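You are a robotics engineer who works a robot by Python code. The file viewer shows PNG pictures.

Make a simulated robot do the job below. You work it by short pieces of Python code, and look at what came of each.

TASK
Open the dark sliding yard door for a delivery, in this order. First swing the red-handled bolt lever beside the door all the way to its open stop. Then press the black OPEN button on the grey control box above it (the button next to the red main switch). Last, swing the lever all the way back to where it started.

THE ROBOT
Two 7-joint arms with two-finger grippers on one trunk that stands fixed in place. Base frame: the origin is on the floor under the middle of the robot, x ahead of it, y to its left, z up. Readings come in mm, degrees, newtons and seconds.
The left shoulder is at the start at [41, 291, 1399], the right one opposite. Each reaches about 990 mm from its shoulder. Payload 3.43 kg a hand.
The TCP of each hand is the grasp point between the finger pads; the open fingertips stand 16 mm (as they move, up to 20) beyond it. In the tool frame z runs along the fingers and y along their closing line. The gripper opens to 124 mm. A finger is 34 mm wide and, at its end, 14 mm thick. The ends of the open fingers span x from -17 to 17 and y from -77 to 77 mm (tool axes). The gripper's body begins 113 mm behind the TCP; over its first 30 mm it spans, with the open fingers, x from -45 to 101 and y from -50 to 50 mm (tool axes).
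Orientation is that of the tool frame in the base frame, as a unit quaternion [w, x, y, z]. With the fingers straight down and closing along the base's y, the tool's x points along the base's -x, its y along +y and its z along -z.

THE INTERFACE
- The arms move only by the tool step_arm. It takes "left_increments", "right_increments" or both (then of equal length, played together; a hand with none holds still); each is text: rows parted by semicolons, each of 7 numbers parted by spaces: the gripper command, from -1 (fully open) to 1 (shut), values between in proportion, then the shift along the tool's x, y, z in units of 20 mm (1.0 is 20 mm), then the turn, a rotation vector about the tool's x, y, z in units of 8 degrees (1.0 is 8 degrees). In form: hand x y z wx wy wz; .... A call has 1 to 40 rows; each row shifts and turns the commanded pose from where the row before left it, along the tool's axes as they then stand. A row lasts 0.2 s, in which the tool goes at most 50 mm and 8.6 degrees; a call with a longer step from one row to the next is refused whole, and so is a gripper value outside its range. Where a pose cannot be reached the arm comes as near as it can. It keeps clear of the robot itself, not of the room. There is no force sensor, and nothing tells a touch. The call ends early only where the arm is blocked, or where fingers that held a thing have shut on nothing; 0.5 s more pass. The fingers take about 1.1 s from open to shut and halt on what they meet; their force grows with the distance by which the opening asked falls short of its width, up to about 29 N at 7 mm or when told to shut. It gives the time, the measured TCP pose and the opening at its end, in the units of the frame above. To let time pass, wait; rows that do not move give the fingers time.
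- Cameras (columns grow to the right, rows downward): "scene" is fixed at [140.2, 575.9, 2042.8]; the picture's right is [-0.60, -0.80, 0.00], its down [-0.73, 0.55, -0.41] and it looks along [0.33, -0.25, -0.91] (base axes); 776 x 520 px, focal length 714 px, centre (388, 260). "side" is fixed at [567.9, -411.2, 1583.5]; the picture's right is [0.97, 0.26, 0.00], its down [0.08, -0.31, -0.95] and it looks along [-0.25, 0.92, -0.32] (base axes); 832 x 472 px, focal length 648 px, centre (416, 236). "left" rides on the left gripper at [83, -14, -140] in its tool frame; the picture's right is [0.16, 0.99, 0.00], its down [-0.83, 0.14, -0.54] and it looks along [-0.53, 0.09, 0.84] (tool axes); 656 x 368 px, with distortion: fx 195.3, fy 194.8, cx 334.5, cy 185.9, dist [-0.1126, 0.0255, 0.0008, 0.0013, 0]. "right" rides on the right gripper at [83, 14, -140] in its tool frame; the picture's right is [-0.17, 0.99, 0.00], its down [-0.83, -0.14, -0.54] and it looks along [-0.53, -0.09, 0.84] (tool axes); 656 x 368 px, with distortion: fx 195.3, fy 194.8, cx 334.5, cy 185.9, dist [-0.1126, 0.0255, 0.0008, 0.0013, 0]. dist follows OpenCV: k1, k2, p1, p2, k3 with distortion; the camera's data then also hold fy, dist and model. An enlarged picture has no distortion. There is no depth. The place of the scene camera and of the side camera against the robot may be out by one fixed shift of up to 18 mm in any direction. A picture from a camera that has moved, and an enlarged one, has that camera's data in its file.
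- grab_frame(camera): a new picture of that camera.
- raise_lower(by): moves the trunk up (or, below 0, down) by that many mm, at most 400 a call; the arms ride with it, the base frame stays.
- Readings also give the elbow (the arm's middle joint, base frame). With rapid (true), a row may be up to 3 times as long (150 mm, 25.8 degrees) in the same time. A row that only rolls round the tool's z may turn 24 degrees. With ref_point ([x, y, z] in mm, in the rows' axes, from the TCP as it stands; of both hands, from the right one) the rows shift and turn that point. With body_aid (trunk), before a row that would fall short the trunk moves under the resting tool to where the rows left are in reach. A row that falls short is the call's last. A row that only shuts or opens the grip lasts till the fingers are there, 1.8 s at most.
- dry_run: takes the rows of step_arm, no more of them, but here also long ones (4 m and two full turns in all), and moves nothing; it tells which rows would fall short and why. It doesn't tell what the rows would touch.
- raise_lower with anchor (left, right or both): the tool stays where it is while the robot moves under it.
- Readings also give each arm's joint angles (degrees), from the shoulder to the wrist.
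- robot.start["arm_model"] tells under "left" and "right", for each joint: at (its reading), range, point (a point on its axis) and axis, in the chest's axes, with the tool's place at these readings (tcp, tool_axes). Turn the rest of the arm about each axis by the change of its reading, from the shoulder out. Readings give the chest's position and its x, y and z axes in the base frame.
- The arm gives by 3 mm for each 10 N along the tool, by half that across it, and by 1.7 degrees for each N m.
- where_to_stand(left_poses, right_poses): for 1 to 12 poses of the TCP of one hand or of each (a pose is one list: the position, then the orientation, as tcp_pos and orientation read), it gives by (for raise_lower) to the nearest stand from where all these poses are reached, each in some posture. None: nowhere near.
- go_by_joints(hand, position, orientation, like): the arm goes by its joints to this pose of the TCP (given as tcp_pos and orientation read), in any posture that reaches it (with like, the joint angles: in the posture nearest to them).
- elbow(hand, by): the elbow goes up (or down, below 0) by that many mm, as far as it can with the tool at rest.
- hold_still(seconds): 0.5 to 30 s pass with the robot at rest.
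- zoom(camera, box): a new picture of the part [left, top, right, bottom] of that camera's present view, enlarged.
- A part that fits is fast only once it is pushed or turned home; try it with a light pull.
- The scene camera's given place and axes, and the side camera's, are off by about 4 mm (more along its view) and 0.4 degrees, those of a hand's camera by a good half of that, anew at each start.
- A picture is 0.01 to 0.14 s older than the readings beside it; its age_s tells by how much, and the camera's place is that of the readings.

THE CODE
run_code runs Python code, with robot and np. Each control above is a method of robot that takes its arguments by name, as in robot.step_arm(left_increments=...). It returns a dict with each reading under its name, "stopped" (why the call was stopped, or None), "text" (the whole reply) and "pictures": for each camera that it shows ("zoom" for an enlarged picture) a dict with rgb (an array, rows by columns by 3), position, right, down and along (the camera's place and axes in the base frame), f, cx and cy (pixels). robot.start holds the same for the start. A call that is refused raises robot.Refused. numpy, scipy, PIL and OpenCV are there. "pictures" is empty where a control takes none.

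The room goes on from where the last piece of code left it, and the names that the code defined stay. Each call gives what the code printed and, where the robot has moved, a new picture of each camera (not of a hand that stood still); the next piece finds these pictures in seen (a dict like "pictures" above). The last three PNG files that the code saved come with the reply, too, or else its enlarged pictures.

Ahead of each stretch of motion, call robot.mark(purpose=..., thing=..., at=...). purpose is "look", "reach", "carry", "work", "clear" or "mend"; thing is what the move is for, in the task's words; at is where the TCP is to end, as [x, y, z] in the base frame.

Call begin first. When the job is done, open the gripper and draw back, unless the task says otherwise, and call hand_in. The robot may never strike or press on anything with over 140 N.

Request:
begin()

```text
The code runs in /workdir/runs/start0.
clock: 0.0
left_tcp_pos: [369.4, 406.5, 1416.4]
left_orientation: [0.0, -0.001, 1.0, 0.0]
left_width: 124.0
left_joint angles: [13.0, 143.4, 27.6, 114.1, -77.5, 55.4, 136.4]
left_elbow: [88.3, 507.5, 1713.7]
right_tcp_pos: [354.5, 29.2, 1437.4]
right_orientation: [0.0, 0.0, 1.0, 0.0]
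right_width: 123.8
right_joint angles: [168.6, -1.4, -102.1, 92.3, -71.2, 61.5, -172.5]
right_elbow: [222.7, -248.8, 1733.6]
trunk travel left (down, up): [-544.0, 47.0]
chest position: [21.2, 0.5, 1403.6]
chest axes: [[0.9594, 0.0004, -0.282], [-0.0004, 1.0, 0.0], [0.282, 0.0001, 0.9594]]
at 0 s; pictures: scene, right, left, side
```

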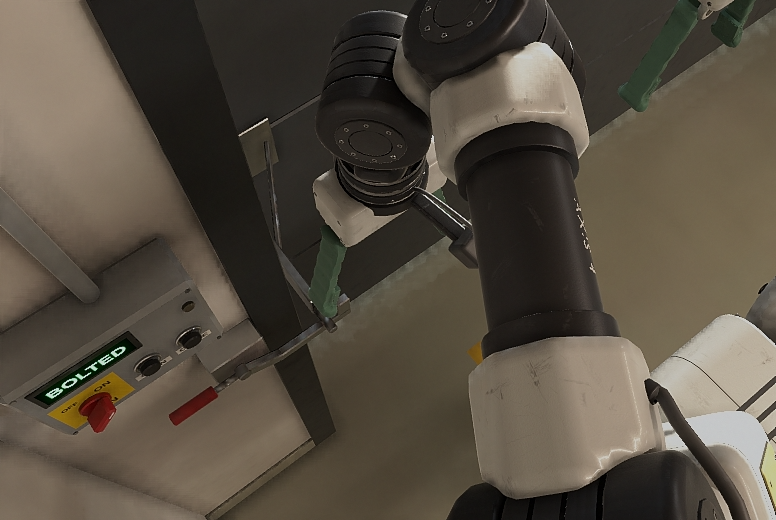

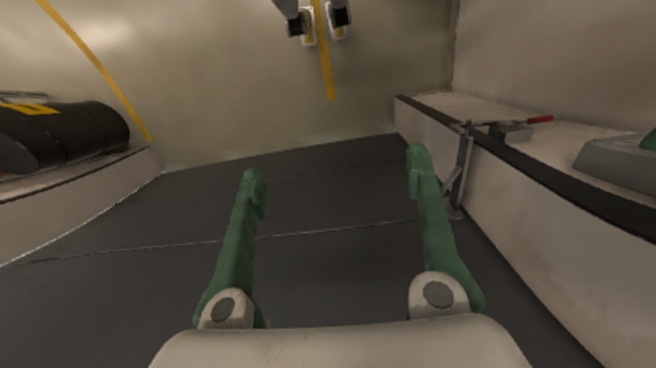

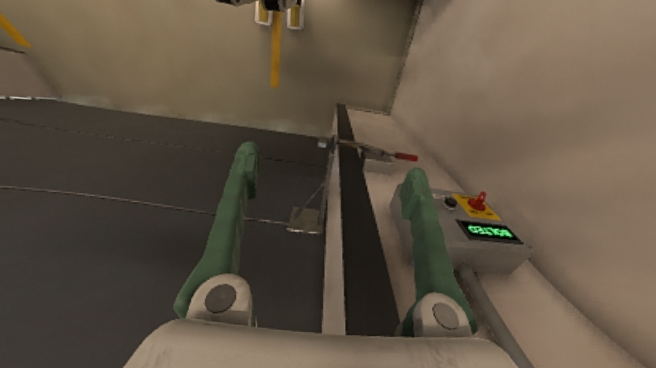

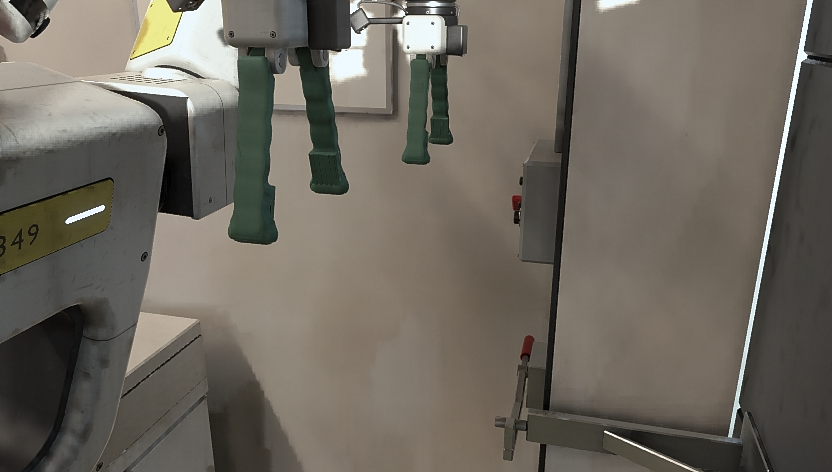

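```python
print(robot.start.keys())
print(robot.start['text'])
print(robot.start['arm_model'])
for k,v in robot.start['pictures'].items():
    print(k,{a:b for a,b in v.items() if a!='rgb'})
z1=robot.zoom(camera='scene',box=[150,260,380,440])
z2=robot.zoom(camera='scene',box=[10,280,230,450])
z3=robot.zoom(camera='side',box=[450,320,650,472])
for z in (z1,z2,z3): print({a:b for a,b in z['pictures']['zoom'].items() if a!='rgb'}, z['pictures']['zoom']['rgb'].shape)
```

```text
dict_keys(['stopped', 'text', 'clock', 'left_tcp_pos', 'left_orientation', 'left_width', 'left_joint angles', 'left_elbow', 'right_tcp_pos', 'right_orientation', 'right_width', 'right_joint angles', 'right_elbow', 'trunk travel left (down, up)', 'chest position', 'chest axes', 'pictures', 'arm_model'])
clock: 0.0
left_tcp_pos: [369.4, 406.5, 1416.4]
left_orientation: [0.0, -0.001, 1.0, 0.0]
left_width: 124.0
left_joint angles: [13.0, 143.4, 27.6, 114.1, -77.5, 55.4, 136.4]
left_elbow: [88.3, 507.5, 1713.7]
right_tcp_pos: [354.5, 29.2, 1437.4]
right_orientation: [0.0, 0.0, 1.0, 0.0]
right_width: 123.8
right_joint angles: [168.6, -1.4, -102.1, 92.3, -71.2, 61.5, -172.5]
right_elbow: [222.7, -248.8, 1733.6]
trunk travel left (down, up): [-544.0, 47.0]
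chest position: [21.2, 0.5, 1403.6]
chest axes: [[0.9594, 0.0004, -0.282], [-0.0004, 1.0, 0.0], [0.282, 0.0001, 0.9594]]
{'left': {'at': [13.03, 143.42, 27.61, 114.1, -77.48, 55.39, 136.37], 'range': [[-66.0, 170.0], [-23.0, 147.0], [-147.0, 147.0], [2.0, 144.0], [-84.0, 84.0], [-115.0, 115.0], [-172.0, 172.0]], 'point': [[20.0, 216.1, 0.0], [20.0, 291.0, 0.0], [-0.9, 359.8, 90.3], [-23.9, 508.4, 316.1], [202.6, 360.6, 375.0], [261.3, 406.3, 344.8], [276.9, 406.3, 292.0]], 'axis': [[0.0, -1.0, 0.0], [0.9743, 0.0, 0.2254], [0.181, -0.596, -0.7823], [0.5706, 0.7115, -0.4101], [-0.1619, -0.3921, -0.9056], [-0.6623, 0.7234, -0.1948], [-0.2823, -0.0001, 0.9593]], 'slides': [False, False, False, False, False, False, False], 'tcp': [330.5, 406.3, 109.7], 'tool_axes': [[-0.9593, -0.0005, -0.2823], [-0.0005, 1.0, -0.0001], [0.2823, 0.0001, -0.9593]]}, 'right': {'at': [168.6, -1.37, -102.08, 92.28, -71.24, 61.54, -172.46], 'range': [[-66.0, 170.0], [-23.0, 147.0], [-147.0, 147.0], [2.0, 144.0], [-84.0, 84.0], [-115.0, 115.0], [-172.0, 172.0]], 'point': [[20.0, -216.0, 0.0], [20.0, -291.0, 0.0], [42.8, -288.2, 113.1], [102.5, -250.4, 375.0], [162.0, 19.9, 378.0], [239.9, 29.2, 361.1], [255.4, 29.2, 308.3]], 'axis': [[0.0, -1.0, 0.0], [0.9803, 0.0, -0.1976], [0.1975, 0.0239, 0.98], [-0.9596, 0.2093, 0.1883], [0.2053, 0.0627, 0.9767], [-0.1263, 0.9913, -0.0371], [0.282, 0.0, -0.9594]], 'slides': [False, False, False, False, False, False, False], 'tcp': [309.0, 29.2, 126.0], 'tool_axes': [[-0.9594, -0.0003, -0.282], [-0.0003, 1.0, -0.0001], [0.282, 0.0, -0.9594]]}}
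scene {'position': array([ 140.2,  575.9, 2042.8]), 'right': array([-0.6018, -0.7986,  0.    ]), 'down': array([-0.7279,  0.5485, -0.4115]), 'along': array([ 0.3287, -0.2477, -0.9114]), 'f': 714.3, 'cx': 388.0, 'cy': 260.0, 'age_s': 0.027}
right {'position': array([ 270.8,   43.5, 1576. ]), 'right': array([1.641e-01, 9.865e-01, 3.000e-04]), 'down': array([ 0.8308, -0.1384,  0.5391]), 'along': array([ 0.5319, -0.0881, -0.8422]), 'f': 195.3, 'cx': 334.5, 'cy': 185.9, 'fy': 194.8, 'dist': array([-0.1126,  0.0255,  0.0008,  0.0013,  0.    ]), 'model': 'radial', 'age_s': 0.033}
left {'position': array([ 287.3,  390.1, 1557.9]), 'right': array([-1.665e-01,  9.860e-01, -1.000e-04]), 'down': array([0.8299, 0.1402, 0.5399]), 'along': array([ 0.5323,  0.0898, -0.8417]), 'f': 195.3, 'cx': 334.5, 'cy': 185.9, 'fy': 194.8, 'dist': array([-0.1126,  0.0255,  0.0008,  0.0013,  0.    ]), 'model': 'radial', 'age_s': 0.025}
side {'position': array([ 567.9, -411.2, 1583.5]), 'right': array([0.9655, 0.2604, 0.    ]), 'down': array([ 0.0827, -0.3065, -0.9483]), 'along': array([-0.2469,  0.9156, -0.3174]), 'f': 648.4, 'cx': 416.0, 'cy': 236.0, 'age_s': 0.028}
{'position': array([ 140.2,  575.9, 2042.8]), 'right': array([-0.6018, -0.7986,  0.    ]), 'down': array([-0.7279,  0.5485, -0.4115]), 'along': array([ 0.3287, -0.2477, -0.9114]), 'f': 2063.7, 'cx': 743.3, 'cy': 0.0, 'age_s': 0.027} (520, 776, 3)
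{'position': array([ 140.2,  575.9, 2042.8]), 'right': array([-0.6018, -0.7986,  0.    ]), 'down': array([-0.7279,  0.5485, -0.4115]), 'along': array([ 0.3287, -0.2477, -0.9114]), 'f': 2185.1, 'cx': 1186.8, 'cy': -61.2, 'age_s': 0.027} (520, 776, 3)
{'position': array([ 567.9, -411.2, 1583.5]), 'right': array([0.9655, 0.2604, 0.    ]), 'down': array([ 0.0827, -0.3065, -0.9483]), 'along': array([-0.2469,  0.9156, -0.3174]), 'f': 2013.5, 'cx': -0.1, 'cy': -260.8, 'age_s': 0.028} (472, 832, 3)
at 0 s; pictures: 002_zoom.png, 003_zoom.png, 004_zoom.png
```

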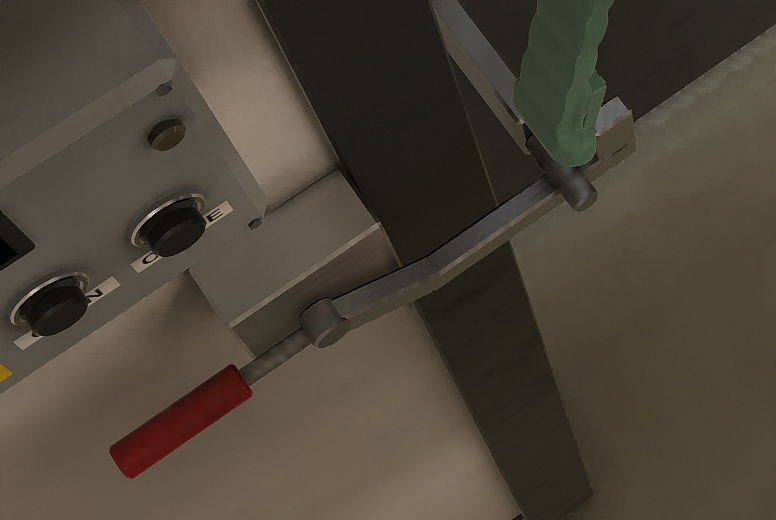

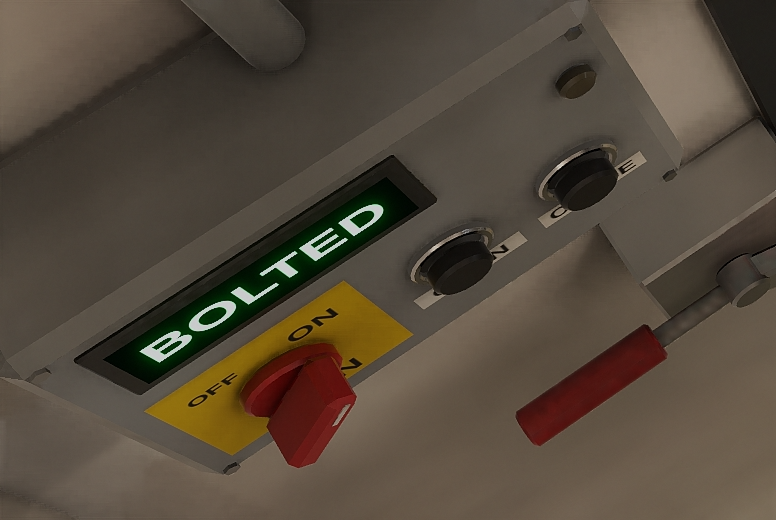

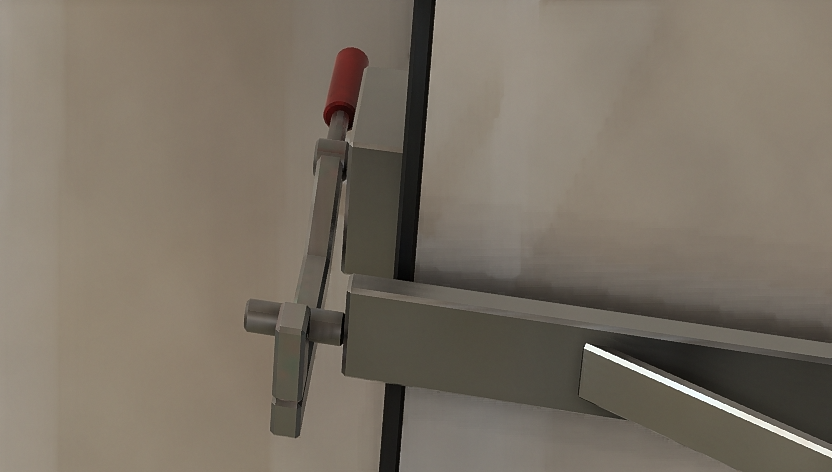

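```python
z4=robot.zoom(camera='left',box=[305,115,435,190])
z5=robot.zoom(camera='right',box=[435,90,575,170])
z6=robot.zoom(camera='left',box=[390,160,540,280])
for z in (z4,z5,z6): print({a:b for a,b in z['pictures']['zoom'].items() if a!='rgb'}, z['pictures']['zoom']['rgb'].shape)
```

```text
{'position': array([ 287.3,  390.1, 1557.9]), 'right': array([-1.665e-01,  9.860e-01, -1.000e-04]), 'down': array([0.8299, 0.1402, 0.5399]), 'along': array([ 0.5323,  0.0898, -0.8417]), 'f': 927.2, 'cx': 150.5, 'cy': 353.1, 'age_s': 0.025} (373, 656, 3)
{'position': array([ 270.8,   43.5, 1576. ]), 'right': array([1.641e-01, 9.865e-01, 3.000e-04]), 'down': array([ 0.8308, -0.1384,  0.5391]), 'along': array([ 0.5319, -0.0881, -0.8422]), 'f': 755.3, 'cx': -399.9, 'cy': 430.7, 'age_s': 0.033} (373, 656, 3)
{'position': array([ 287.3,  390.1, 1557.9]), 'right': array([-1.665e-01,  9.860e-01, -1.000e-04]), 'down': array([0.8299, 0.1402, 0.5399]), 'along': array([ 0.5323,  0.0898, -0.8417]), 'f': 537.6, 'cx': -67.8, 'cy': 80.5, 'age_s': 0.025} (373, 656, 3)
at 0 s; pictures: 005_zoom.png, 006_zoom.png, 007_zoom.png
```

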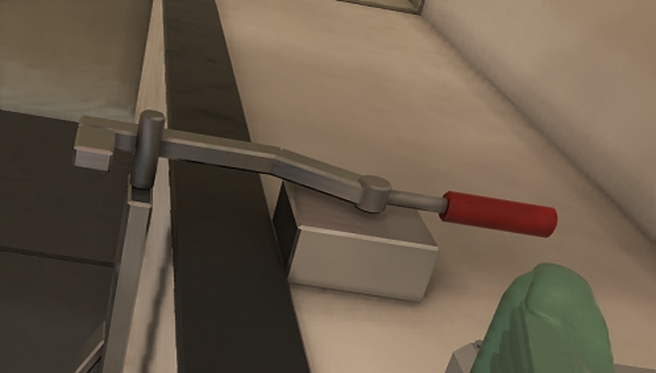

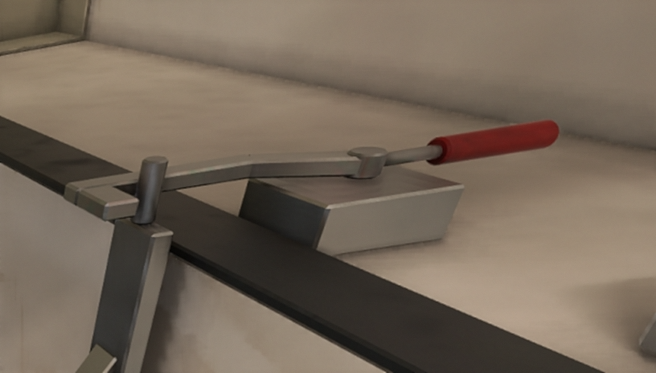

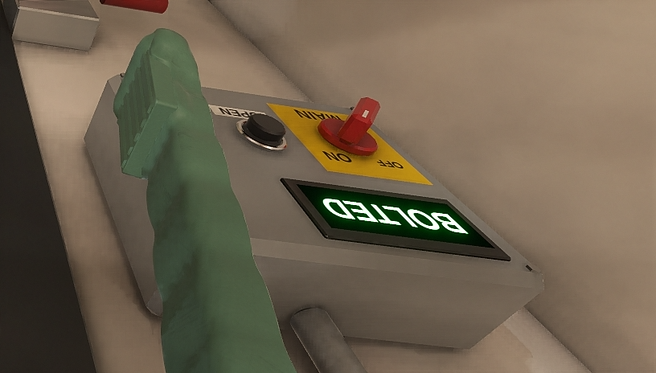

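```python
def cam(z): return z['pictures']['zoom']
def ray(c,u,v):
    d=np.array(c['along'])+np.array(c['right'])*(u-c['cx'])/c['f']+np.array(c['down'])*(v-c['cy'])/c.get('fy',c['f'])
    return np.array(c['position'],float), d/np.linalg.norm(d)
def proj(c,P):
    d=np.array(P,float)-c['position']
    z=d@c['along']
    return np.array([c['cx']+c['f']*(d@c['right'])/z, c['cy']+c.get('fy',c['f'])*(d@c['down'])/z])
def tri(obs,name=''):
    A=np.zeros((3,3));b=np.zeros(3)
    rs=[ray(c,*uv) for c,uv in obs]
    for o,d in rs:
        M=np.eye(3)-np.outer(d,d);A+=M;b+=M@o
    P=np.linalg.solve(A,b)
    print(name,P.round(1),[round(float(np.linalg.norm(np.cross(P-o,d))),1) for o,d in rs])
    return P
c1,c2,c3,c4,c5,c6=[cam(z) for z in (z1,z2,z3,z4,z5,z6)]
hub=tri([(c1,(332,333)),(c4,(376,184)),(c5,(370,152))],'hubface')
hub=tri([(c1,(332,333)),(c4,(376,184)),(c5,(370,152)),(c3,(316,157))],'hubface')
h0=tri([(c1,(241,381)),(c4,(446,206)),(c5,(436,151))],'handle start')
h0=tri([(c1,(241,381)),(c4,(446,206)),(c5,(436,151)),(c3,(339,116))],'handle start')
h1=tri([(c1,(120,463)),(c4,(553,222)),(c5,(553,132))],'handle end')
h1=tri([(c1,(120,463)),(c4,(553,222)),(c5,(553,132)),(c3,(352,61))],'handle end')
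pin=tri([(c1,(586,201)),(c4,(152,115)),(c5,(155,160)),(c3,(246,315))],'pin end')
bend=tri([(c1,(436,277)),(c4,(277,156)),(c5,(251,163))],'bend')
op=tri([(c2,(465,274)),(c6,(267,124))],'open')
sw=tri([(c2,(322,436)),(c6,(365,113))],'sw')
tri([(c1,(229,326)),(c4,(437,249)),(c5,(464,186))],'block corner L')
tri([(c1,(379,222)),(c4,(297,227)),(c5,(329,208)),(c3,(353,148))],'block corner R')
tri([(c2,(145,411)),(c6,(433,185))],'yellow TL')
tri([(c2,(344,281)),(c6,(327,171))],'yellow TR')
tri([(c2,(413,335)),(c6,(266,103))],'yellow BR')
tri([(c2,(75,361)),(c6,(511,260))],'disp TL')
tri([(c2,(393,155)),(c6,(325,237))],'disp TR')
tri([(c2,(437,199)),(c6,(281,179))],'disp BR')
```

```text
hubface [ 488.7  573.4 1004.5] [3.9, 4.2, 2.9]
hubface [ 484.5  570.5 1014.7] [6.5, 4.5, 3.6, 4.0]
handle start [ 497.1  624.2 1000.5] [3.6, 4.2, 2.9]
handle start [ 491.9  619.9 1013.1] [6.9, 5.1, 4.4, 5.0]
handle end [ 494.5  693.9 1007.1] [4.3, 4.5, 3.3]
handle end [ 491.5  690.9 1014.2] [6.0, 5.2, 2.3, 3.1]
pin end [ 467.2  425.2 1007.4] [6.5, 4.0, 4.0, 3.5]
bend [491.5 512.5 976.5] [3.5, 4.2, 1.7]
open [ 472.9  656.5 1260.7] [0.9, 0.9]
sw [ 456.7  728.  1251.3] [0.5, 0.5]
block corner L [ 510.3  612.3 1040.8] [3.9, 4.7, 3.3]
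block corner R [ 506.3  521.  1051.4] [6.5, 5.5, 2.8, 3.2]
yellow TL [ 483.4  765.  1291.3] [1.1, 1.1]
yellow TR [ 484.1  688.8 1290.2] [0.7, 0.7]
yellow BR [ 484.5  689.5 1211.6] [1.1, 1.1]
disp TL [ 482.8  760.  1353.9] [0.9, 0.9]
disp TR [ 484.4  646.3 1351.9] [0.7, 0.7]
disp BR [ 483.6  646.4 1305.9] [0.7, 0.7]
at 0 s; pictures: none, as the robot has not moved
```

```python
from scipy.spatial.transform import Rotation as Rot
from scipy.optimize import least_squares
import cv2
S=robot.start['pictures']
def rayd(c,u,v):
    if 'dist' in c:
        K=np.array([[c['f'],0,c['cx']],[0,c['fy'],c['cy']],[0,0,1]])
        p=cv2.undistortPointsIter(np.array([[[u,v]]],float),K,np.array(c['dist'],float),None,None,(3,100,1e-9))[0,0]
        d=c['along']+c['right']*p[0]+c['down']*p[1]
        return np.array(c['position'],float),d/np.linalg.norm(d)
    return ray(c,u,v)
def hit(c,uv,ax,val):
    o,d=rayd(c,*uv);return o+d*(val-o[ax])/d[ax]
print('floor corner scene',hit(S['scene'],(207,517),2,0),hit(S['scene'],(335,431),2,0),hit(S['scene'],(314,446),2,0))
print('floor left',hit(S['left'],(388,111),2,0),hit(S['left'],(417,5),2,0),hit(S['left'],(337,103),2,0))
print('door floor',hit(S['scene'],(590,137),2,0),hit(S['scene'],(400,267),2,0))
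z7=robot.zoom(camera='side',box=[470,120,610,280])
z8=robot.zoom(camera='side',box=[200,100,480,260])
z9=robot.zoom(camera='side',box=[100,0,420,472])
```

```text
floor corner scene [563.04563442 868.99512078   0.        ] [542.9236844  460.32642748   0.        ] [544.33440703 531.49590421   0.        ]
floor left [520.94029577 849.73531521   0.        ] [-164.49902133  842.6569932     0.        ] [532.25577906 450.12387423   0.        ]
door floor [ 830.06693076 -804.50682357    0.        ] [835.21971243   5.2105326    0.        ]
at 0 s; pictures: 008_zoom.png, 009_zoom.png, 010_zoom.png
```

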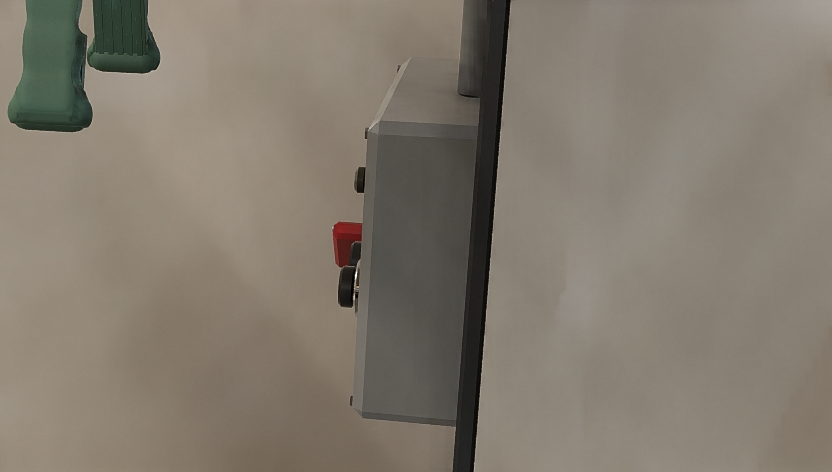

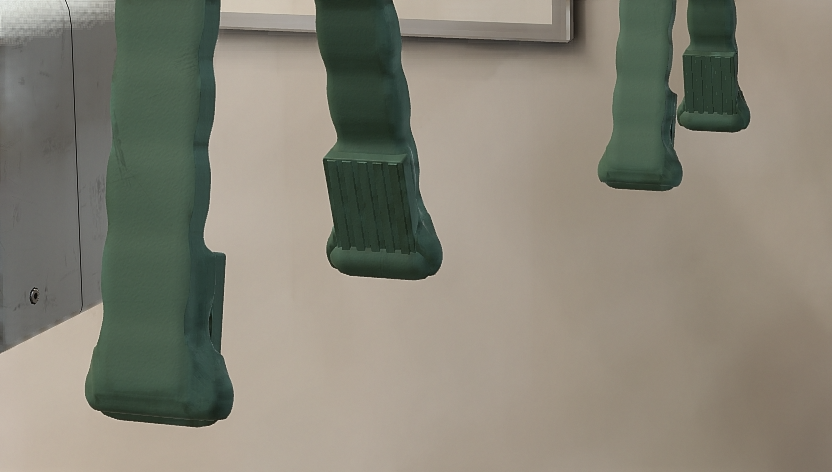

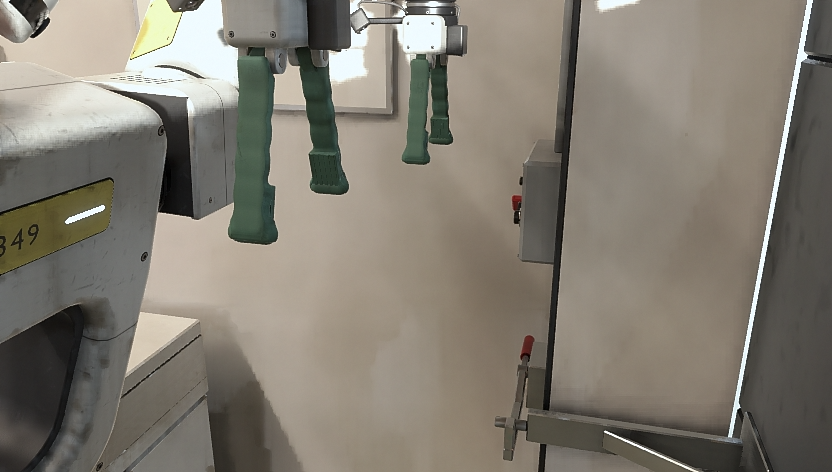

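```python
c7,c8=cam(z7),cam(z8)
for P,uv in [([354.5,29.2-69,1437.4-16],(160,419)),([354.5,29.2+69,1437.4-16],(385,274)),([369.4,406.5-69,1416.4-16],(640,188)),([369.4,406.5+69,1416.4-16],(714,129))]:
    pr=proj(c8,P);z=(np.array(P)-c8['position'])@c8['along']
    print(pr.round(1),uv,((np.array(uv)-pr)*z/c8['f']).round(1))
print('cab',hit(S['side'],(200,320),1,860), 'frame',hit(S['side'],(393,113),1,850))
print('box',hit(c7,(362,417),1,560),hit(c7,(379,135),1,560))
AM=robot.start['arm_model']['left']
CH=(np.array(robot.start['chest position']),np.array(robot.start['chest axes']).T)
def fk(q,ch=None,AM=AM):
    ch=ch or CH
    R=np.eye(3);t=np.zeros(3);pts=[]
    for i in range(7):
        p=np.array(AM['point'][i]);a=np.array(AM['axis'][i]);a=a/np.linalg.norm(a)
        pts.append(ch[0]+ch[1]@(R@p+t))
        Ri=Rot.from_rotvec(a*np.radians(q[i]-AM['at'][i])).as_matrix()
        t=R@(p-Ri@p)+t;R=R@Ri
    P=ch[0]+ch[1]@(R@np.array(AM['tcp'])+t)
    T=ch[1]@R@np.array(AM['tool_axes']).T
    return P,T,np.array(pts)
q0=np.array(robot.start['left_joint angles'])
print(fk(q0))
```

```text
[169.4 497. ] (160, 419) [ -2.2 -18.1]
[394.2 333.9] (385, 274) [ -2.7 -17.9]
[648.2 226.8] (640, 188) [ -3.4 -16.1]
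[721.9 162.8] (714, 129) [ -3.8 -16.2]
cab [-330.66830514  860.          874.31835094] frame [ 179.75315301  850.         1403.69057065]
box [ 479.32465447  560.         1219.59746595] [ 480.02920357  560.         1373.65437464]
(array([ 368.96323069,  407.02769536, 1415.39959525]), array([[-9.99959359e-01, -1.87926536e-03, -5.74639811e-04],
       [-1.88317742e-03,  9.99998394e-01, -2.00742210e-04],
       [ 5.75096013e-04, -2.71297944e-04, -9.99960886e-01]]), array([[  40.30156   ,  216.608     , 1397.96      ],
       [  40.2716    ,  291.508     , 1397.96      ],
       [  45.70423581,  360.34103954, 1490.46079384],
       [  87.37033673,  509.03705208, 1713.50258967],
       [ 321.362394  ,  361.368551  , 1706.041708  ],
       [ 369.08920187,  407.10141163, 1660.46890789],
       [ 369.11720885,  407.08490473, 1605.41334387]]))
at 0 s; pictures: none, as the robot has not moved
```

```python
camid={id(c1):'scene',id(c2):'scene',id(c3):'side',id(c7):'side',id(c8):'side',id(c4):'left',id(c6):'left',id(c5):'right'}
OBS={
'hub':[(c1,(332,333)),(c4,(376,184)),(c5,(370,152)),(c3,(316,157))],
'h0':[(c1,(241,381)),(c4,(446,206)),(c5,(436,151)),(c3,(339,116))],
'h1':[(c1,(120,463)),(c4,(553,222)),(c5,(553,132)),(c3,(352,61))],
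'pin':[(c1,(586,201)),(c4,(152,115)),(c5,(155,160)),(c3,(246,315))],
'open':[(c2,(465,274)),(c6,(267,124))],
'close':[(c2,(592,190)),(c7,(340,286))],
'bL':[(c1,(229,326)),(c4,(437,249)),(c5,(464,186)),(c3,(366,68))],
'bR':[(c1,(379,222)),(c4,(297,227)),(c5,(329,208)),(c3,(353,148))],
'y1':[(c2,(145,411)),(c6,(433,185))],
'y2':[(c2,(344,281)),(c6,(327,171))],
'y3':[(c2,(413,335)),(c6,(266,103))],
'd1':[(c2,(75,361)),(c6,(511,260))],
'd2':[(c2,(393,155)),(c6,(325,237))],
'd3':[(c2,(437,199)),(c6,(281,179))]}
KN=[(c8,[354.5,29.2-69,1437.4-16],(160,419)),(c8,[354.5,29.2+69,1437.4-16],(385,274)),(c8,[369.4,406.5-69,1416.4-16],(640,188)),(c8,[369.4,406.5+69,1416.4-16],(714,129))]
names=['scene','side','left','right']
import io,contextlib
def adj(c,x):
    n=camid[id(c)];i=names.index(n)
    d=x[3+6*i:6+6*i]+(x[:3] if i<2 else 0);R=Rot.from_rotvec(np.radians(x[6+6*i:9+6*i])).as_matrix()
    o={k:v for k,v in c.items()};o['position']=c['position']+d
    for k in('right','down','along'):o[k]=R@c[k]
    return o
with contextlib.redirect_stdout(io.StringIO()): X0=np.concatenate([np.zeros(27)]+[tri(v) for v in OBS.values()])
def res(x):
    r=list(x[:3]/10)
    for i in range(4):
        r+=list(x[3+6*i:6+6*i]/(3 if i<2 else 1.5))+list(x[6+6*i:9+6*i]/(0.3 if i<2 else 0.17))
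    for j,v in enumerate(OBS.values()):
        for c,uv in v: r+=list((proj(adj(c,x),x[27+3*j:30+3*j])-uv)/2)
    for c,P,uv in KN: r+=list((proj(adj(c,x),P)-uv)/4)
    return np.array(r)
sol=least_squares(res,X0);print(sol.cost,sol.x[:27].round(2))
PT={k:sol.x[27+3*j:30+3*j] for j,k in enumerate(OBS)}
for k,v in PT.items():print(k,v.round(1))
a7=adj(c7,sol.x)
print('box',hit(a7,(362,417),1,560),hit(a7,(379,135),1,560),hit(a7,(457,425),1,460))
```

```text
13.378678148465971 [ 2.840e+00 -6.870e+00 -1.537e+01 -6.400e-01 -6.700e-01  1.780e+00
  0.000e+00  1.000e-01  2.000e-02  8.900e-01  6.000e-02 -3.170e+00
  3.100e-01 -5.000e-02 -6.000e-02 -1.800e-01  5.600e-01 -9.400e-01
 -4.000e-02 -3.000e-02  4.000e-02  5.700e-01 -9.600e-01 -9.900e-01
 -2.500e-01 -1.000e-02 -1.500e-01]
hub [ 487.4  568.7 1003.9]
h0 [ 494.9  618.1 1002.7]
h1 [ 493.9  688.5 1005.4]
pin [470.4 423.  995.4]
open [ 464.3  646.5 1271.2]
close [ 465.5  594.6 1267. ]
bL [ 508.5  606.9 1041.4]
bR [ 509.5  519.3 1040.4]
y1 [ 475.   751.9 1299.7]
y2 [ 475.2  677.9 1299.2]
y3 [ 475.5  678.5 1223.7]
d1 [ 474.6  747.2 1360. ]
d2 [ 475.5  636.6 1359. ]
d3 [ 474.6  636.7 1314.8]
box [ 484.04622736  560.         1204.47293075] [ 484.5375681   560.         1359.10560925] [ 538.1565387   460.         1241.71951752]
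at 0 s; pictures: none, as the robot has not moved
```

```python
def q2R(q): return Rot.from_quat([q[1],q[2],q[3],q[0]]).as_matrix()
def R2q(R):
    q=Rot.from_matrix(R).as_quat();return [float(q[3]),float(q[0]),float(q[1]),float(q[2])]
def Rx(a): return Rot.from_euler('x',a,degrees=True).as_matrix()
def Ry(a): return Rot.from_euler('y',a,degrees=True).as_matrix()
def Rz(a): return Rot.from_euler('z',a,degrees=True).as_matrix()
def rows(P,R,poses):
    out=[]
    for (P2,R2,g) in poses:
        d=R.T@(P2-P)/20;w=np.degrees(Rot.from_matrix(R.T@R2).as_rotvec())/8
        out.append(' '.join('%.4f'%v for v in [g,*d,*w]));P,R=P2,R2
    return '; '.join(out)
def line(P,R,P2,R2,g,g2=None,mm=35,deg=7,n=None):
    w=Rot.from_matrix(R.T@R2).as_rotvec()
    n=n or int(max(1,np.ceil(np.linalg.norm(P2-P)/mm),np.ceil(np.degrees(np.linalg.norm(w))/deg)))
    g2=g if g2 is None else g2
    return [(P+(P2-P)*t,R@Rot.from_rotvec(w*t).as_matrix(),g+(g2-g)*t) for t in np.arange(1,n+1)/n]
RA=np.array([[0,1,0],[0,0,1],[1,0,0]],float).T
RB=np.array([[0,-1,0],[0,0,-1],[1,0,0]],float).T
lo,hi=np.array(AM['range']).T
def ik(P,R,qi,w=0.02,ch=None):
    def f(q):
        p,T,_=fk(q,ch)
        return np.r_[p-P,np.degrees(Rot.from_matrix(T.T@R).as_rotvec())*4,(q-qi)*w]
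    s=least_squares(f,np.clip(qi,lo+.5,hi-.5),bounds=(lo,hi))
    return s.x,np.linalg.norm(s.fun[:6])
rng=np.random.default_rng(0)
G=np.array([494,656,1004.])
for nm,R in (('A',RA),('B',RB)):
    L=[]
    for k in range(40):
        q,e=ik(G,R,rng.uniform(lo,hi))
        if e<1:L.append(q)
    for q in sorted(L,key=lambda q:q[1])[::2]:print(nm,q.round(0),fk(q)[2][3].round(0))
P0=np.array(robot.start['left_tcp_pos']);R0=q2R(robot.start['left_orientation'])
for nm,R in (('A',RA),('B',RB)):
    ps=line(P0,R0,G-[100,0,0],R,-1)
    r=robot.dry_run(left_increments=rows(P0,R0,ps));print(nm,len(ps),r)
```

```text
A [ 31.   9.  85.  76. -84. -13. -95.] [ 136.  384. 1035.]
A [  85.   16.  137.   88.    9. -115.  127.] [ 369.  420. 1242.]
A [  85.   16.  137.   88.    8. -115.  128.] [ 369.  421. 1243.]
A [  85.   17.  138.   88.    6. -115.  129.] [ 370.  422. 1245.]
A [  87.   19.  142.   88.   -5. -115.  136.] [ 370.  433. 1255.]
A [  4.  20.  47.  85. -44.  15. -73.] [ -11.  444. 1047.]
A [-13.  44.  13.  88.   8.  22. -42.] [ -65.  562. 1143.]
A [-13.  44.  12.  88.   9.  22. -42.] [ -64.  564. 1146.]
A [-14.  49.   5.  88.  19.  21. -36.] [ -57.  584. 1166.]
A [ 13.  72. -60.  81.  63.   5. -10.] [  49.  650. 1255.]
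A [  42.   74. -100.   79.   75.   -4.   -4.] [  94.  652. 1270.]
A [ 31.  74. -86.  80.  71.  -1.  -6.] [  78.  652. 1265.]
B [ 31.   9.  85.  76. -84. -13.  85.] [ 136.  384. 1035.]
B [ 31.   9.  85.  76. -84. -13.  85.] [ 136.  384. 1035.]
B [ 15.  13.  63.  82. -63.   5.  96.] [  47.  408. 1030.]
B [  85.   16.  137.   88.    9. -115.  -52.] [ 369.  420. 1242.]
B [  85.   17.  138.   88.    5. -115.  -50.] [ 370.  423. 1245.]
B [  4.  20.  47.  85. -43.  15. 107.] [ -14.  446. 1048.]
B [ -5.  29.  32.  88. -22.  21. 120.] [ -54.  494. 1083.]
B [-12.  59. -12.  86.  37.  17. 155.] [ -27.  619. 1205.]
B [ 12.  72. -58.  82.  63.   5. 170.] [  46.  650. 1253.]
B [ 21.  73. -71.  81.  67.   2. 172.] [  62.  651. 1260.]
B [ 21.  73. -71.  81.  67.   2. 172.] [  62.  651. 1260.]
B [ 21.  73. -71.  81.  67.   2. 172.] [  62.  651. 1260.]
A 18 {'stopped': None, 'text': 'left hand would fall short: row 6, 7, 8, 9, 10, 11, 12, 13, 14, 15, 16, 17, 18 (row 6: joint 4 at its end (1 is at the shoulder); short by 22.0 mm and 6.0 degrees; another posture of the arm reaches the last pose; with body_aid the robot looks for a place from which the rows are in reach)', 'left hand would fall short': 'row 6, 7, 8, 9, 10, 11, 12, 13, 14, 15, 16, 17, 18 (row 6: joint 4 at its end (1 is at the shoulder); short by 22.0 mm and 6.0 degrees; another posture of the arm reaches the last pose; with body_aid the robot looks for a place from which the rows are in reach)', 'pictures': {}}
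B 18 {'stopped': None, 'text': 'left hand would fall short: row 18 (row 18: joint 2, 3 at its end (1 is at the shoulder); short by 16.0 mm and 4.0 degrees; another posture of the arm reaches the last pose; with body_aid the robot looks for a place from which the rows are in reach)', 'left hand would fall short': 'row 18 (row 18: joint 2, 3 at its end (1 is at the shoulder); short by 16.0 mm and 4.0 degrees; another posture of the arm reaches the last pose; with body_aid the robot looks for a place from which the rows are in reach)', 'pictures': {}}
at 0 s; pictures: scene, side
```

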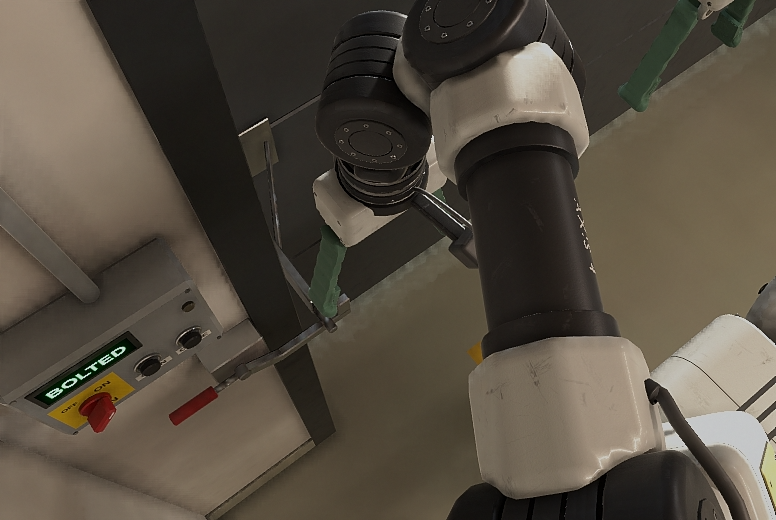

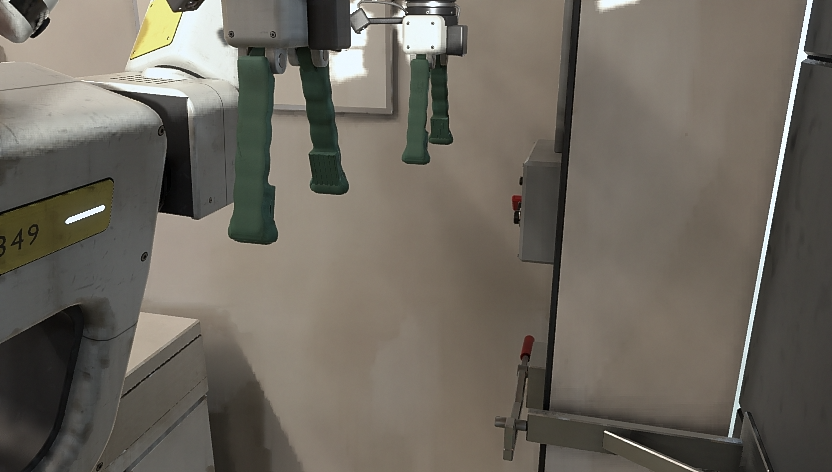

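```python
np.set_printoptions(suppress=True,linewidth=170)
PG=G-[90,0,0]
qT,e=ik(PG,RB,np.array([-15,35,25,95,-15,21,125.]));print(qT.round(0),e,fk(qT)[2][3].round(0))
for t in np.linspace(0,1,11):
    q=q0+(qT-q0)*t;p,T,pts=fk(q)
    print(round(t,1),p.round(0),T[:,2].round(2),T[:,0].round(2),'el',pts[3].round(0),'wr',pts[5].round(0))
ps=[(*fk(q0+(qT-q0)*t)[:2],-1) for t in np.linspace(0,1,25)[1:]]
ps=[(p,Rot.from_matrix(T).as_matrix(),g) for p,T,g in ps]
print(robot.dry_run(left_increments=rows(P0,R0,ps))['text'])
```

```text
[-21.  30.  33.  94. -12.  28. 127.] 0.0010847931725610363 [-136.  498. 1123.]
0.0 [ 369.  407. 1415.] [-0. -0. -1.] [-1. -0.  0.] el [  87.  509. 1714.] wr [ 369.  407. 1660.]
0.1 [ 403.  402. 1385.] [ 0.05 -0.23 -0.97] [-1.    0.06 -0.07] el [ 100.  567. 1662.] wr [ 390.  458. 1623.]
0.2 [ 435.  400. 1359.] [ 0.12 -0.44 -0.89] [-0.98  0.06 -0.16] el [ 105.  615. 1599.] wr [ 405.  507. 1577.]
0.3 [ 465.  403. 1335.] [ 0.21 -0.62 -0.76] [-0.97 -0.01 -0.26] el [ 101.  650. 1529.] wr [ 413.  554. 1521.]
0.4 [ 491.  416. 1311.] [ 0.32 -0.74 -0.59] [-0.93 -0.14 -0.33] el [  87.  670. 1456.] wr [ 411.  597. 1457.]
0.5 [ 511.  440. 1284.] [ 0.46 -0.79 -0.41] [-0.88 -0.32 -0.36] el [  64.  677. 1382.] wr [ 399.  633. 1386.]
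0.6 [ 523.  476. 1250.] [ 0.6  -0.76 -0.24] [-0.78 -0.51 -0.35] el [  32.  668. 1311.] wr [ 375.  662. 1309.]
0.7 [ 522.  520. 1205.] [ 0.75 -0.66 -0.1 ] [-0.65 -0.7  -0.3 ] el [  -6.  644. 1248.] wr [ 339.  681. 1230.]
0.8 [ 505.  569. 1149.] [ 0.88 -0.48 -0.01] [-0.47 -0.86 -0.21] el [ -49.  607. 1194.] wr [ 290.  687. 1150.]
0.9 [ 466.  617. 1081.] [ 0.97 -0.25  0.03] [-0.25 -0.96 -0.1 ] el [ -93.  557. 1152.] wr [ 229.  679. 1074.]
1.0 [ 404.  656. 1004.] [ 1.  0. -0.] [-0. -1.  0.] el [-136.  498. 1123.] wr [ 159.  656. 1004.]
every row is in reach
at 0 s; pictures: scene, side
```

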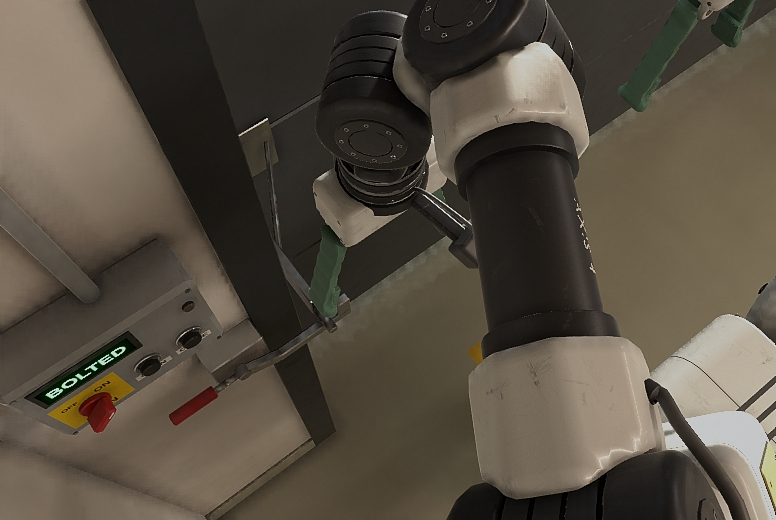

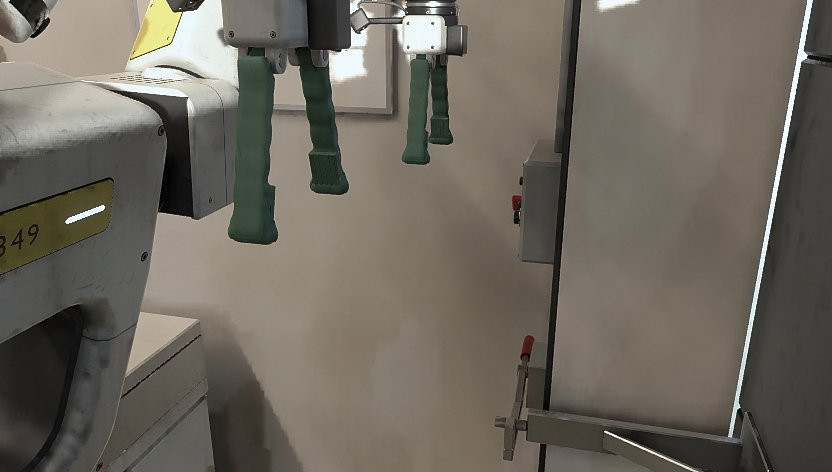

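```python
def reach_path(n,bow=0.5):
    ps=[]
    for t in np.linspace(0,1,n+1)[1:]:
        p,T,_=fk(q0+(qT-q0)*t)
        pl=P0+(PG-P0)*t
        pp=pl+(p-pl)*np.array([0.15,bow,bow])
        ps.append((pp,Rot.from_matrix(T).as_matrix(),-1))
    ps[-1]=(PG,RB,-1)
    return ps
def arc(Pg,Rg,piv,a0,a1,g,step=6):
    n=int(max(1,np.ceil(abs(a1-a0)/step)))
    return [(piv+Rx(a)@(Pg-piv),Rx(a)@Rg,g) for a in np.linspace(a0,a1,n+1)[1:]]
piv=np.array([494,569,1004.])
for bow in (0,0.5,1):
    ps=reach_path(20,bow)
    q=q0.copy()
    for i,(p,T,g) in enumerate(ps):
        q,e=ik(p,T,q)
        if i%4==3: print(p.round(0),q.round(0),round(e,1),fk(q)[2][3].round(0),fk(q)[2][5].round(0))
    more=[(G,RB,0)]+arc(G,RB,piv,0,90,1,30)
    pe,Re,_=more[-1]
    more+=[(pe-[70,0,0],Re,0),(np.array([410,647,1270.]),Re,1),(np.array([455,647,1270.]),Re,1)]
    print(bow,robot.dry_run(left_increments=rows(P0,R0,ps+more))['text'])
    probe=[(PG,Rx(-a)@RB,0) for a in range(10,180,10)]
    print('  probe',robot.dry_run(left_increments=rows(P0,R0,ps+probe))['text'])
```

```text
[ 385.  456. 1334.] [ 22. 114.  14. 113. -74.  49. 123.] 0.0 [  56.  640. 1563.] [ 355.  564. 1552.]
[ 399.  506. 1251.] [ 62. 107. -49. 107. -45.  54. 118.] 0.0 [  -8.  667. 1474.] [ 320.  687. 1397.]
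[ 410.  556. 1169.] [  85.  105. -103.   99.   10.   56.  138.] 0.0 [ -30.  671. 1417.] [ 262.  743. 1228.]
[ 413.  606. 1086.] [  47.   87. -108.   84.   79.   29.  172.] 0.6 [  56.  675. 1351.] [ 198.  724. 1088.]
[ 404.  656. 1004.] [  5.  76. -67.  85.  79.   4. 171.] 0.0 [  28.  658. 1277.] [ 159.  656. 1004.]
0 left hand would fall short: row 16 (row 16: joint 3, 7 at its end (1 is at the shoulder); short by 5.0 mm and 1.0 degrees; another posture of the arm reaches the last pose; with body_aid the robot looks for a place from which the rows are in reach)
  probe left hand would fall short: row 16, 29, 30, 31, 32, 33, 34, 35, 36, 37 (row 16: joint 3, 7 at its end (1 is at the shoulder); short by 5.0 mm and 1.0 degrees; another posture of the arm reaches the last pose; with body_aid the robot looks for a place from which the rows are in reach)
[ 385.  428. 1346.] [ 20. 115.  19. 116. -71.  49. 130.] 0.0 [  60.  637. 1570.] [ 355.  536. 1564.]
[ 399.  461. 1281.] [-13.  79.  59. 111. -81.  41. 118.] 0.0 [  32.  675. 1350.] [ 320.  642. 1427.]
[ 410.  516. 1209.] [-14.  57.  54. 104. -70.  40. 111.] 0.0 [ -38.  627. 1224.] [ 262.  702. 1269.]
[ 413.  588. 1118.] [-11.  36.  52.  96. -59.  35. 110.] 0.0 [ -80.  538. 1127.] [ 198.  706. 1119.]
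[ 404.  656. 1004.] [ -7.  17.  53.  92. -45.  21. 110.] 0.0 [ -85.  429. 1060.] [ 159.  656. 1004.]
0.5 left hand would fall short: row 18 (row 18: joint 3, 5, 7 at its end (1 is at the shoulder); short by 24.0 mm and 5.0 degrees; another posture of the arm reaches the last pose; with body_aid the robot looks for a place from which the rows are in reach)
  probe left hand would fall short: row 18, 29, 30, 31, 32, 33, 34, 35, 36, 37 (row 18: joint 3, 5, 7 at its end (1 is at the shoulder); short by 24.0 mm and 5.0 degrees; another posture of the arm reaches the last pose; with body_aid the robot looks for a place from which the rows are in reach)
[ 385.  400. 1359.] [ 18. 116.  24. 118. -69.  50. 136.] 0.0 [  66.  632. 1579.] [ 355.  507. 1577.]
[ 399.  416. 1311.] [ 14.  77.  41. 118. -84.  39. 129.] 0.0 [  62.  672. 1333.] [ 320.  597. 1457.]
[ 410.  476. 1250.] [  2.  51.  56. 113. -82.  32. 120.] 0.0 [   1.  606. 1177.] [ 262.  662. 1309.]
[ 413.  569. 1149.] [ -3.  30.  60. 101. -73.  26. 111.] 0.0 [ -50.  510. 1092.] [ 198.  687. 1150.]
[ 404.  656. 1004.] [ -1.  14.  61.  90. -57.  17. 104.] 0.0 [ -52.  409. 1042.] [ 159.  656. 1004.]
1 every row is in reach
  probe left hand would fall short: row 29, 30, 31, 32, 33, 34, 35, 36, 37 (row 29: joint 5, 7 at its end (1 is at the shoulder); short by 1.0 mm and 10.0 degrees; another posture of the arm reaches the last pose; with body_aid the robot looks for a place from which the rows are in reach)
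at 0 s; pictures: scene, side
```

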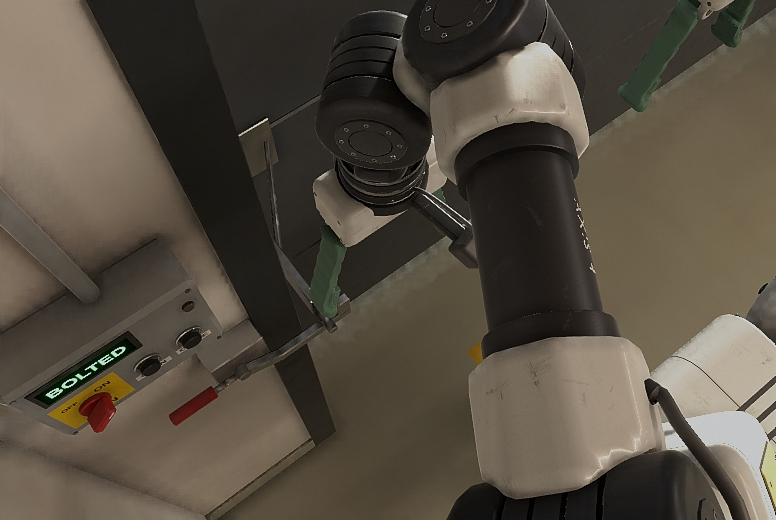

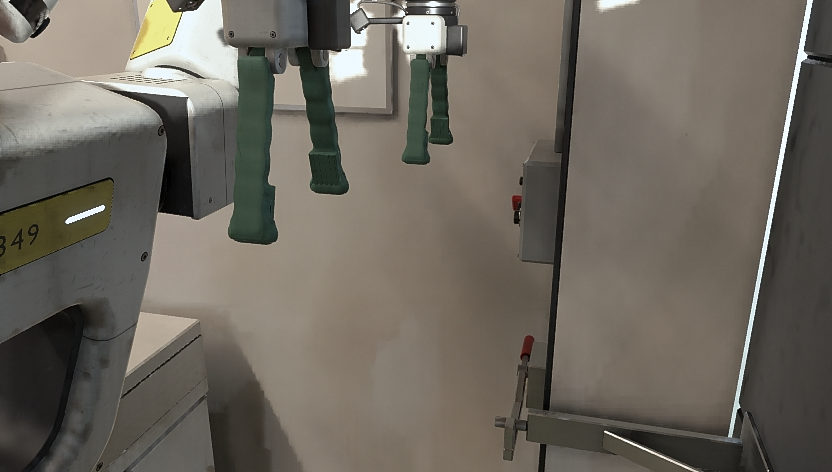

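```python
def gw(w): return 1-2*w/124
def reach_path(n,xb=0.08):
    ps=[]
    for s in np.linspace(0,1,n+1)[1:]:
        t=s+0.35*s*(1-s)
        p,T,_=fk(q0+(qT-q0)*t)
        pl=P0+(PG-P0)*t
        pp=pl+(p-pl)*np.array([xb,0.95,0.95])
        ps.append((pp,Rot.from_matrix(T).as_matrix(),-1+(gw(62)+1)*min(1,2*s)))
    ps[-1]=(PG,RB,gw(62))
    return ps
ps=reach_path(22)
pp,RR=P0,R0
for p,T,g in ps:
    w=(1-g)*62/2+15
    pts=np.array([[a,b,20] for a in(-17,17) for b in(-w,w)]+[[a,b,c] for a in(-45,101) for b in(-60,60) for c in (-113,-160)])
    W=p+pts@T.T
    print(p.round(0),round(np.linalg.norm(p-pp),1),round(np.degrees(Rot.from_matrix(RR.T@T).magnitude()),1),W[W[:,0].argmax()].round(0),W[:,1].max().round(0));pp,RR=p,T
print(robot.dry_run(left_increments=rows(P0,R0,ps+more))['text'])
```

```text
[ 373.  405. 1396.] 20.5 8.6 [ 417.  478. 1502.] 491.0
[ 376.  403. 1379.] 17.8 8.2 [ 419.  489. 1475.] 511.0
[ 380.  403. 1363.] 16.1 8.0 [ 419.  499. 1450.] 527.0
[ 383.  403. 1349.] 14.7 7.7 [ 418.  510. 1424.] 540.0
[ 386.  406. 1335.] 14.0 7.5 [ 416.  522. 1399.] 550.0
[ 389.  412. 1323.] 14.2 7.3 [ 419.  443. 1274.] 566.0
[ 392.  420. 1310.] 15.3 7.1 [ 423.  445. 1262.] 583.0
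[ 394.  430. 1297.] 17.1 6.9 [ 426.  451. 1250.] 599.0
[ 396.  443. 1283.] 19.2 6.8 [ 428.  460. 1237.] 615.0
[ 398.  458. 1267.] 21.5 6.6 [ 431.  472. 1224.] 630.0
[ 400.  475. 1251.] 23.6 6.5 [ 432.  487. 1210.] 645.0
[ 402.  493. 1233.] 25.6 6.4 [ 434.  505. 1192.] 658.0
[ 403.  512. 1213.] 27.2 6.2 [ 435.  524. 1173.] 670.0
[ 404.  531. 1193.] 28.5 6.1 [ 436.  543. 1152.] 681.0
[ 405.  551. 1171.] 29.3 6.0 [ 436.  563. 1129.] 690.0
[ 406.  570. 1148.] 29.8 5.8 [ 436.  583. 1106.] 697.0
[ 406.  588. 1124.] 29.8 5.7 [ 435.  602. 1082.] 702.0
[ 406.  604. 1100.] 29.5 5.5 [ 433.  619. 1057.] 706.0
[ 406.  620. 1075.] 28.8 5.4 [ 432.  635. 1032.] 707.0
[ 405.  634. 1051.] 27.9 5.2 [ 429.  650. 1007.] 707.0
[ 405.  646. 1027.] 26.7 5.0 [427. 662. 982.] 705.0
[ 404.  656. 1004.] 25.4 4.9 [ 424.  673. 1050.] 701.0
every row is in reach
at 0 s; pictures: scene, side
```

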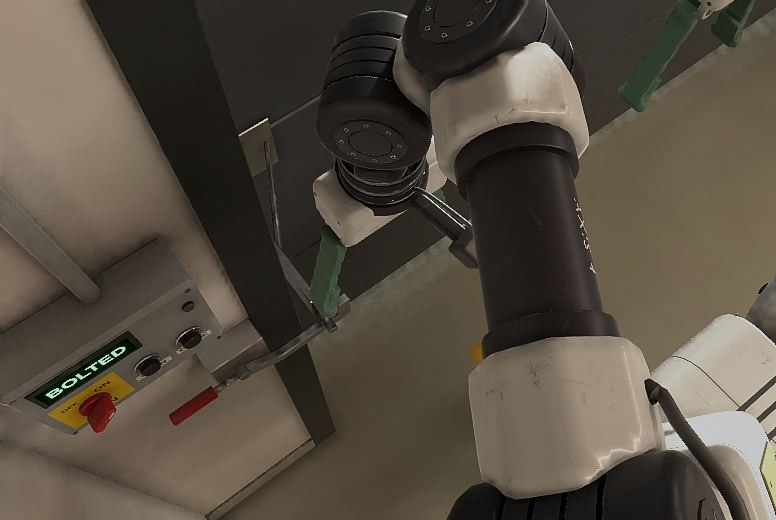

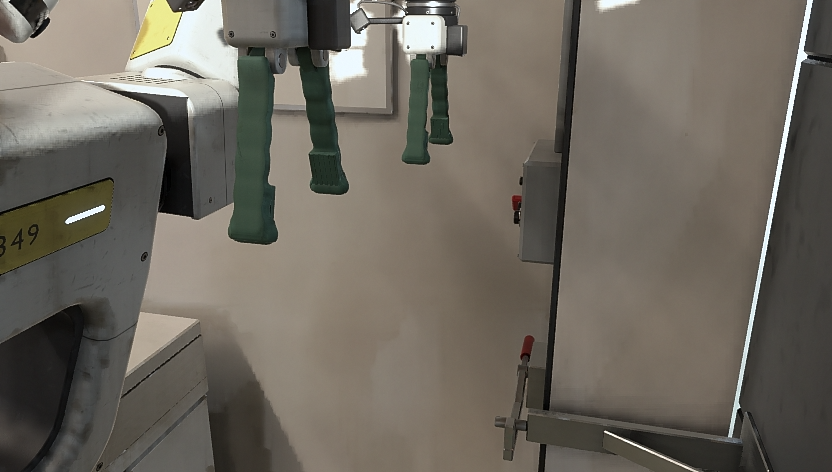

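```python
ps=reach_path(24)
txt=rows(P0,R0,ps)
d=robot.dry_run(left_increments=txt)['text'];print(d)
if d.startswith('every'):
    robot.mark(purpose='reach',thing='red-handled bolt lever',at=G.tolist())
    r=robot.step_arm(left_increments=txt);print(r['text'])
```

```text
every row is in reach
clock: 7.5
left_tcp_pos: [405.0, 657.5, 1003.7]
left_orientation: [-0.501, 0.499, -0.499, 0.502]
left_width: 61.5
left_joint angles: [13.7, 76.2, -79.0, 83.7, 82.0, 1.7, 172.6]
left_elbow: [39.0, 657.1, 1276.3]
right_tcp_pos: [354.4, 29.3, 1437.5]
right_orientation: [0.0, 0.0, 1.0, 0.0]
right_width: 123.8
right_joint angles: [168.6, -1.4, -102.1, 92.3, -71.3, 61.5, -172.5]
right_elbow: [222.7, -248.8, 1733.6]
left joints allow a turn about the tool's z of: [340.0, 0.0]
trunk travel left (down, up): [-544.0, 47.0]
chest position: [21.1, 0.6, 1403.5]
chest axes: [[0.9594, 0.0, -0.2822], [0.0, 1.0, -0.0001], [0.2822, 0.0001, 0.9594]]
at 8 s; pictures: scene, left, side
```

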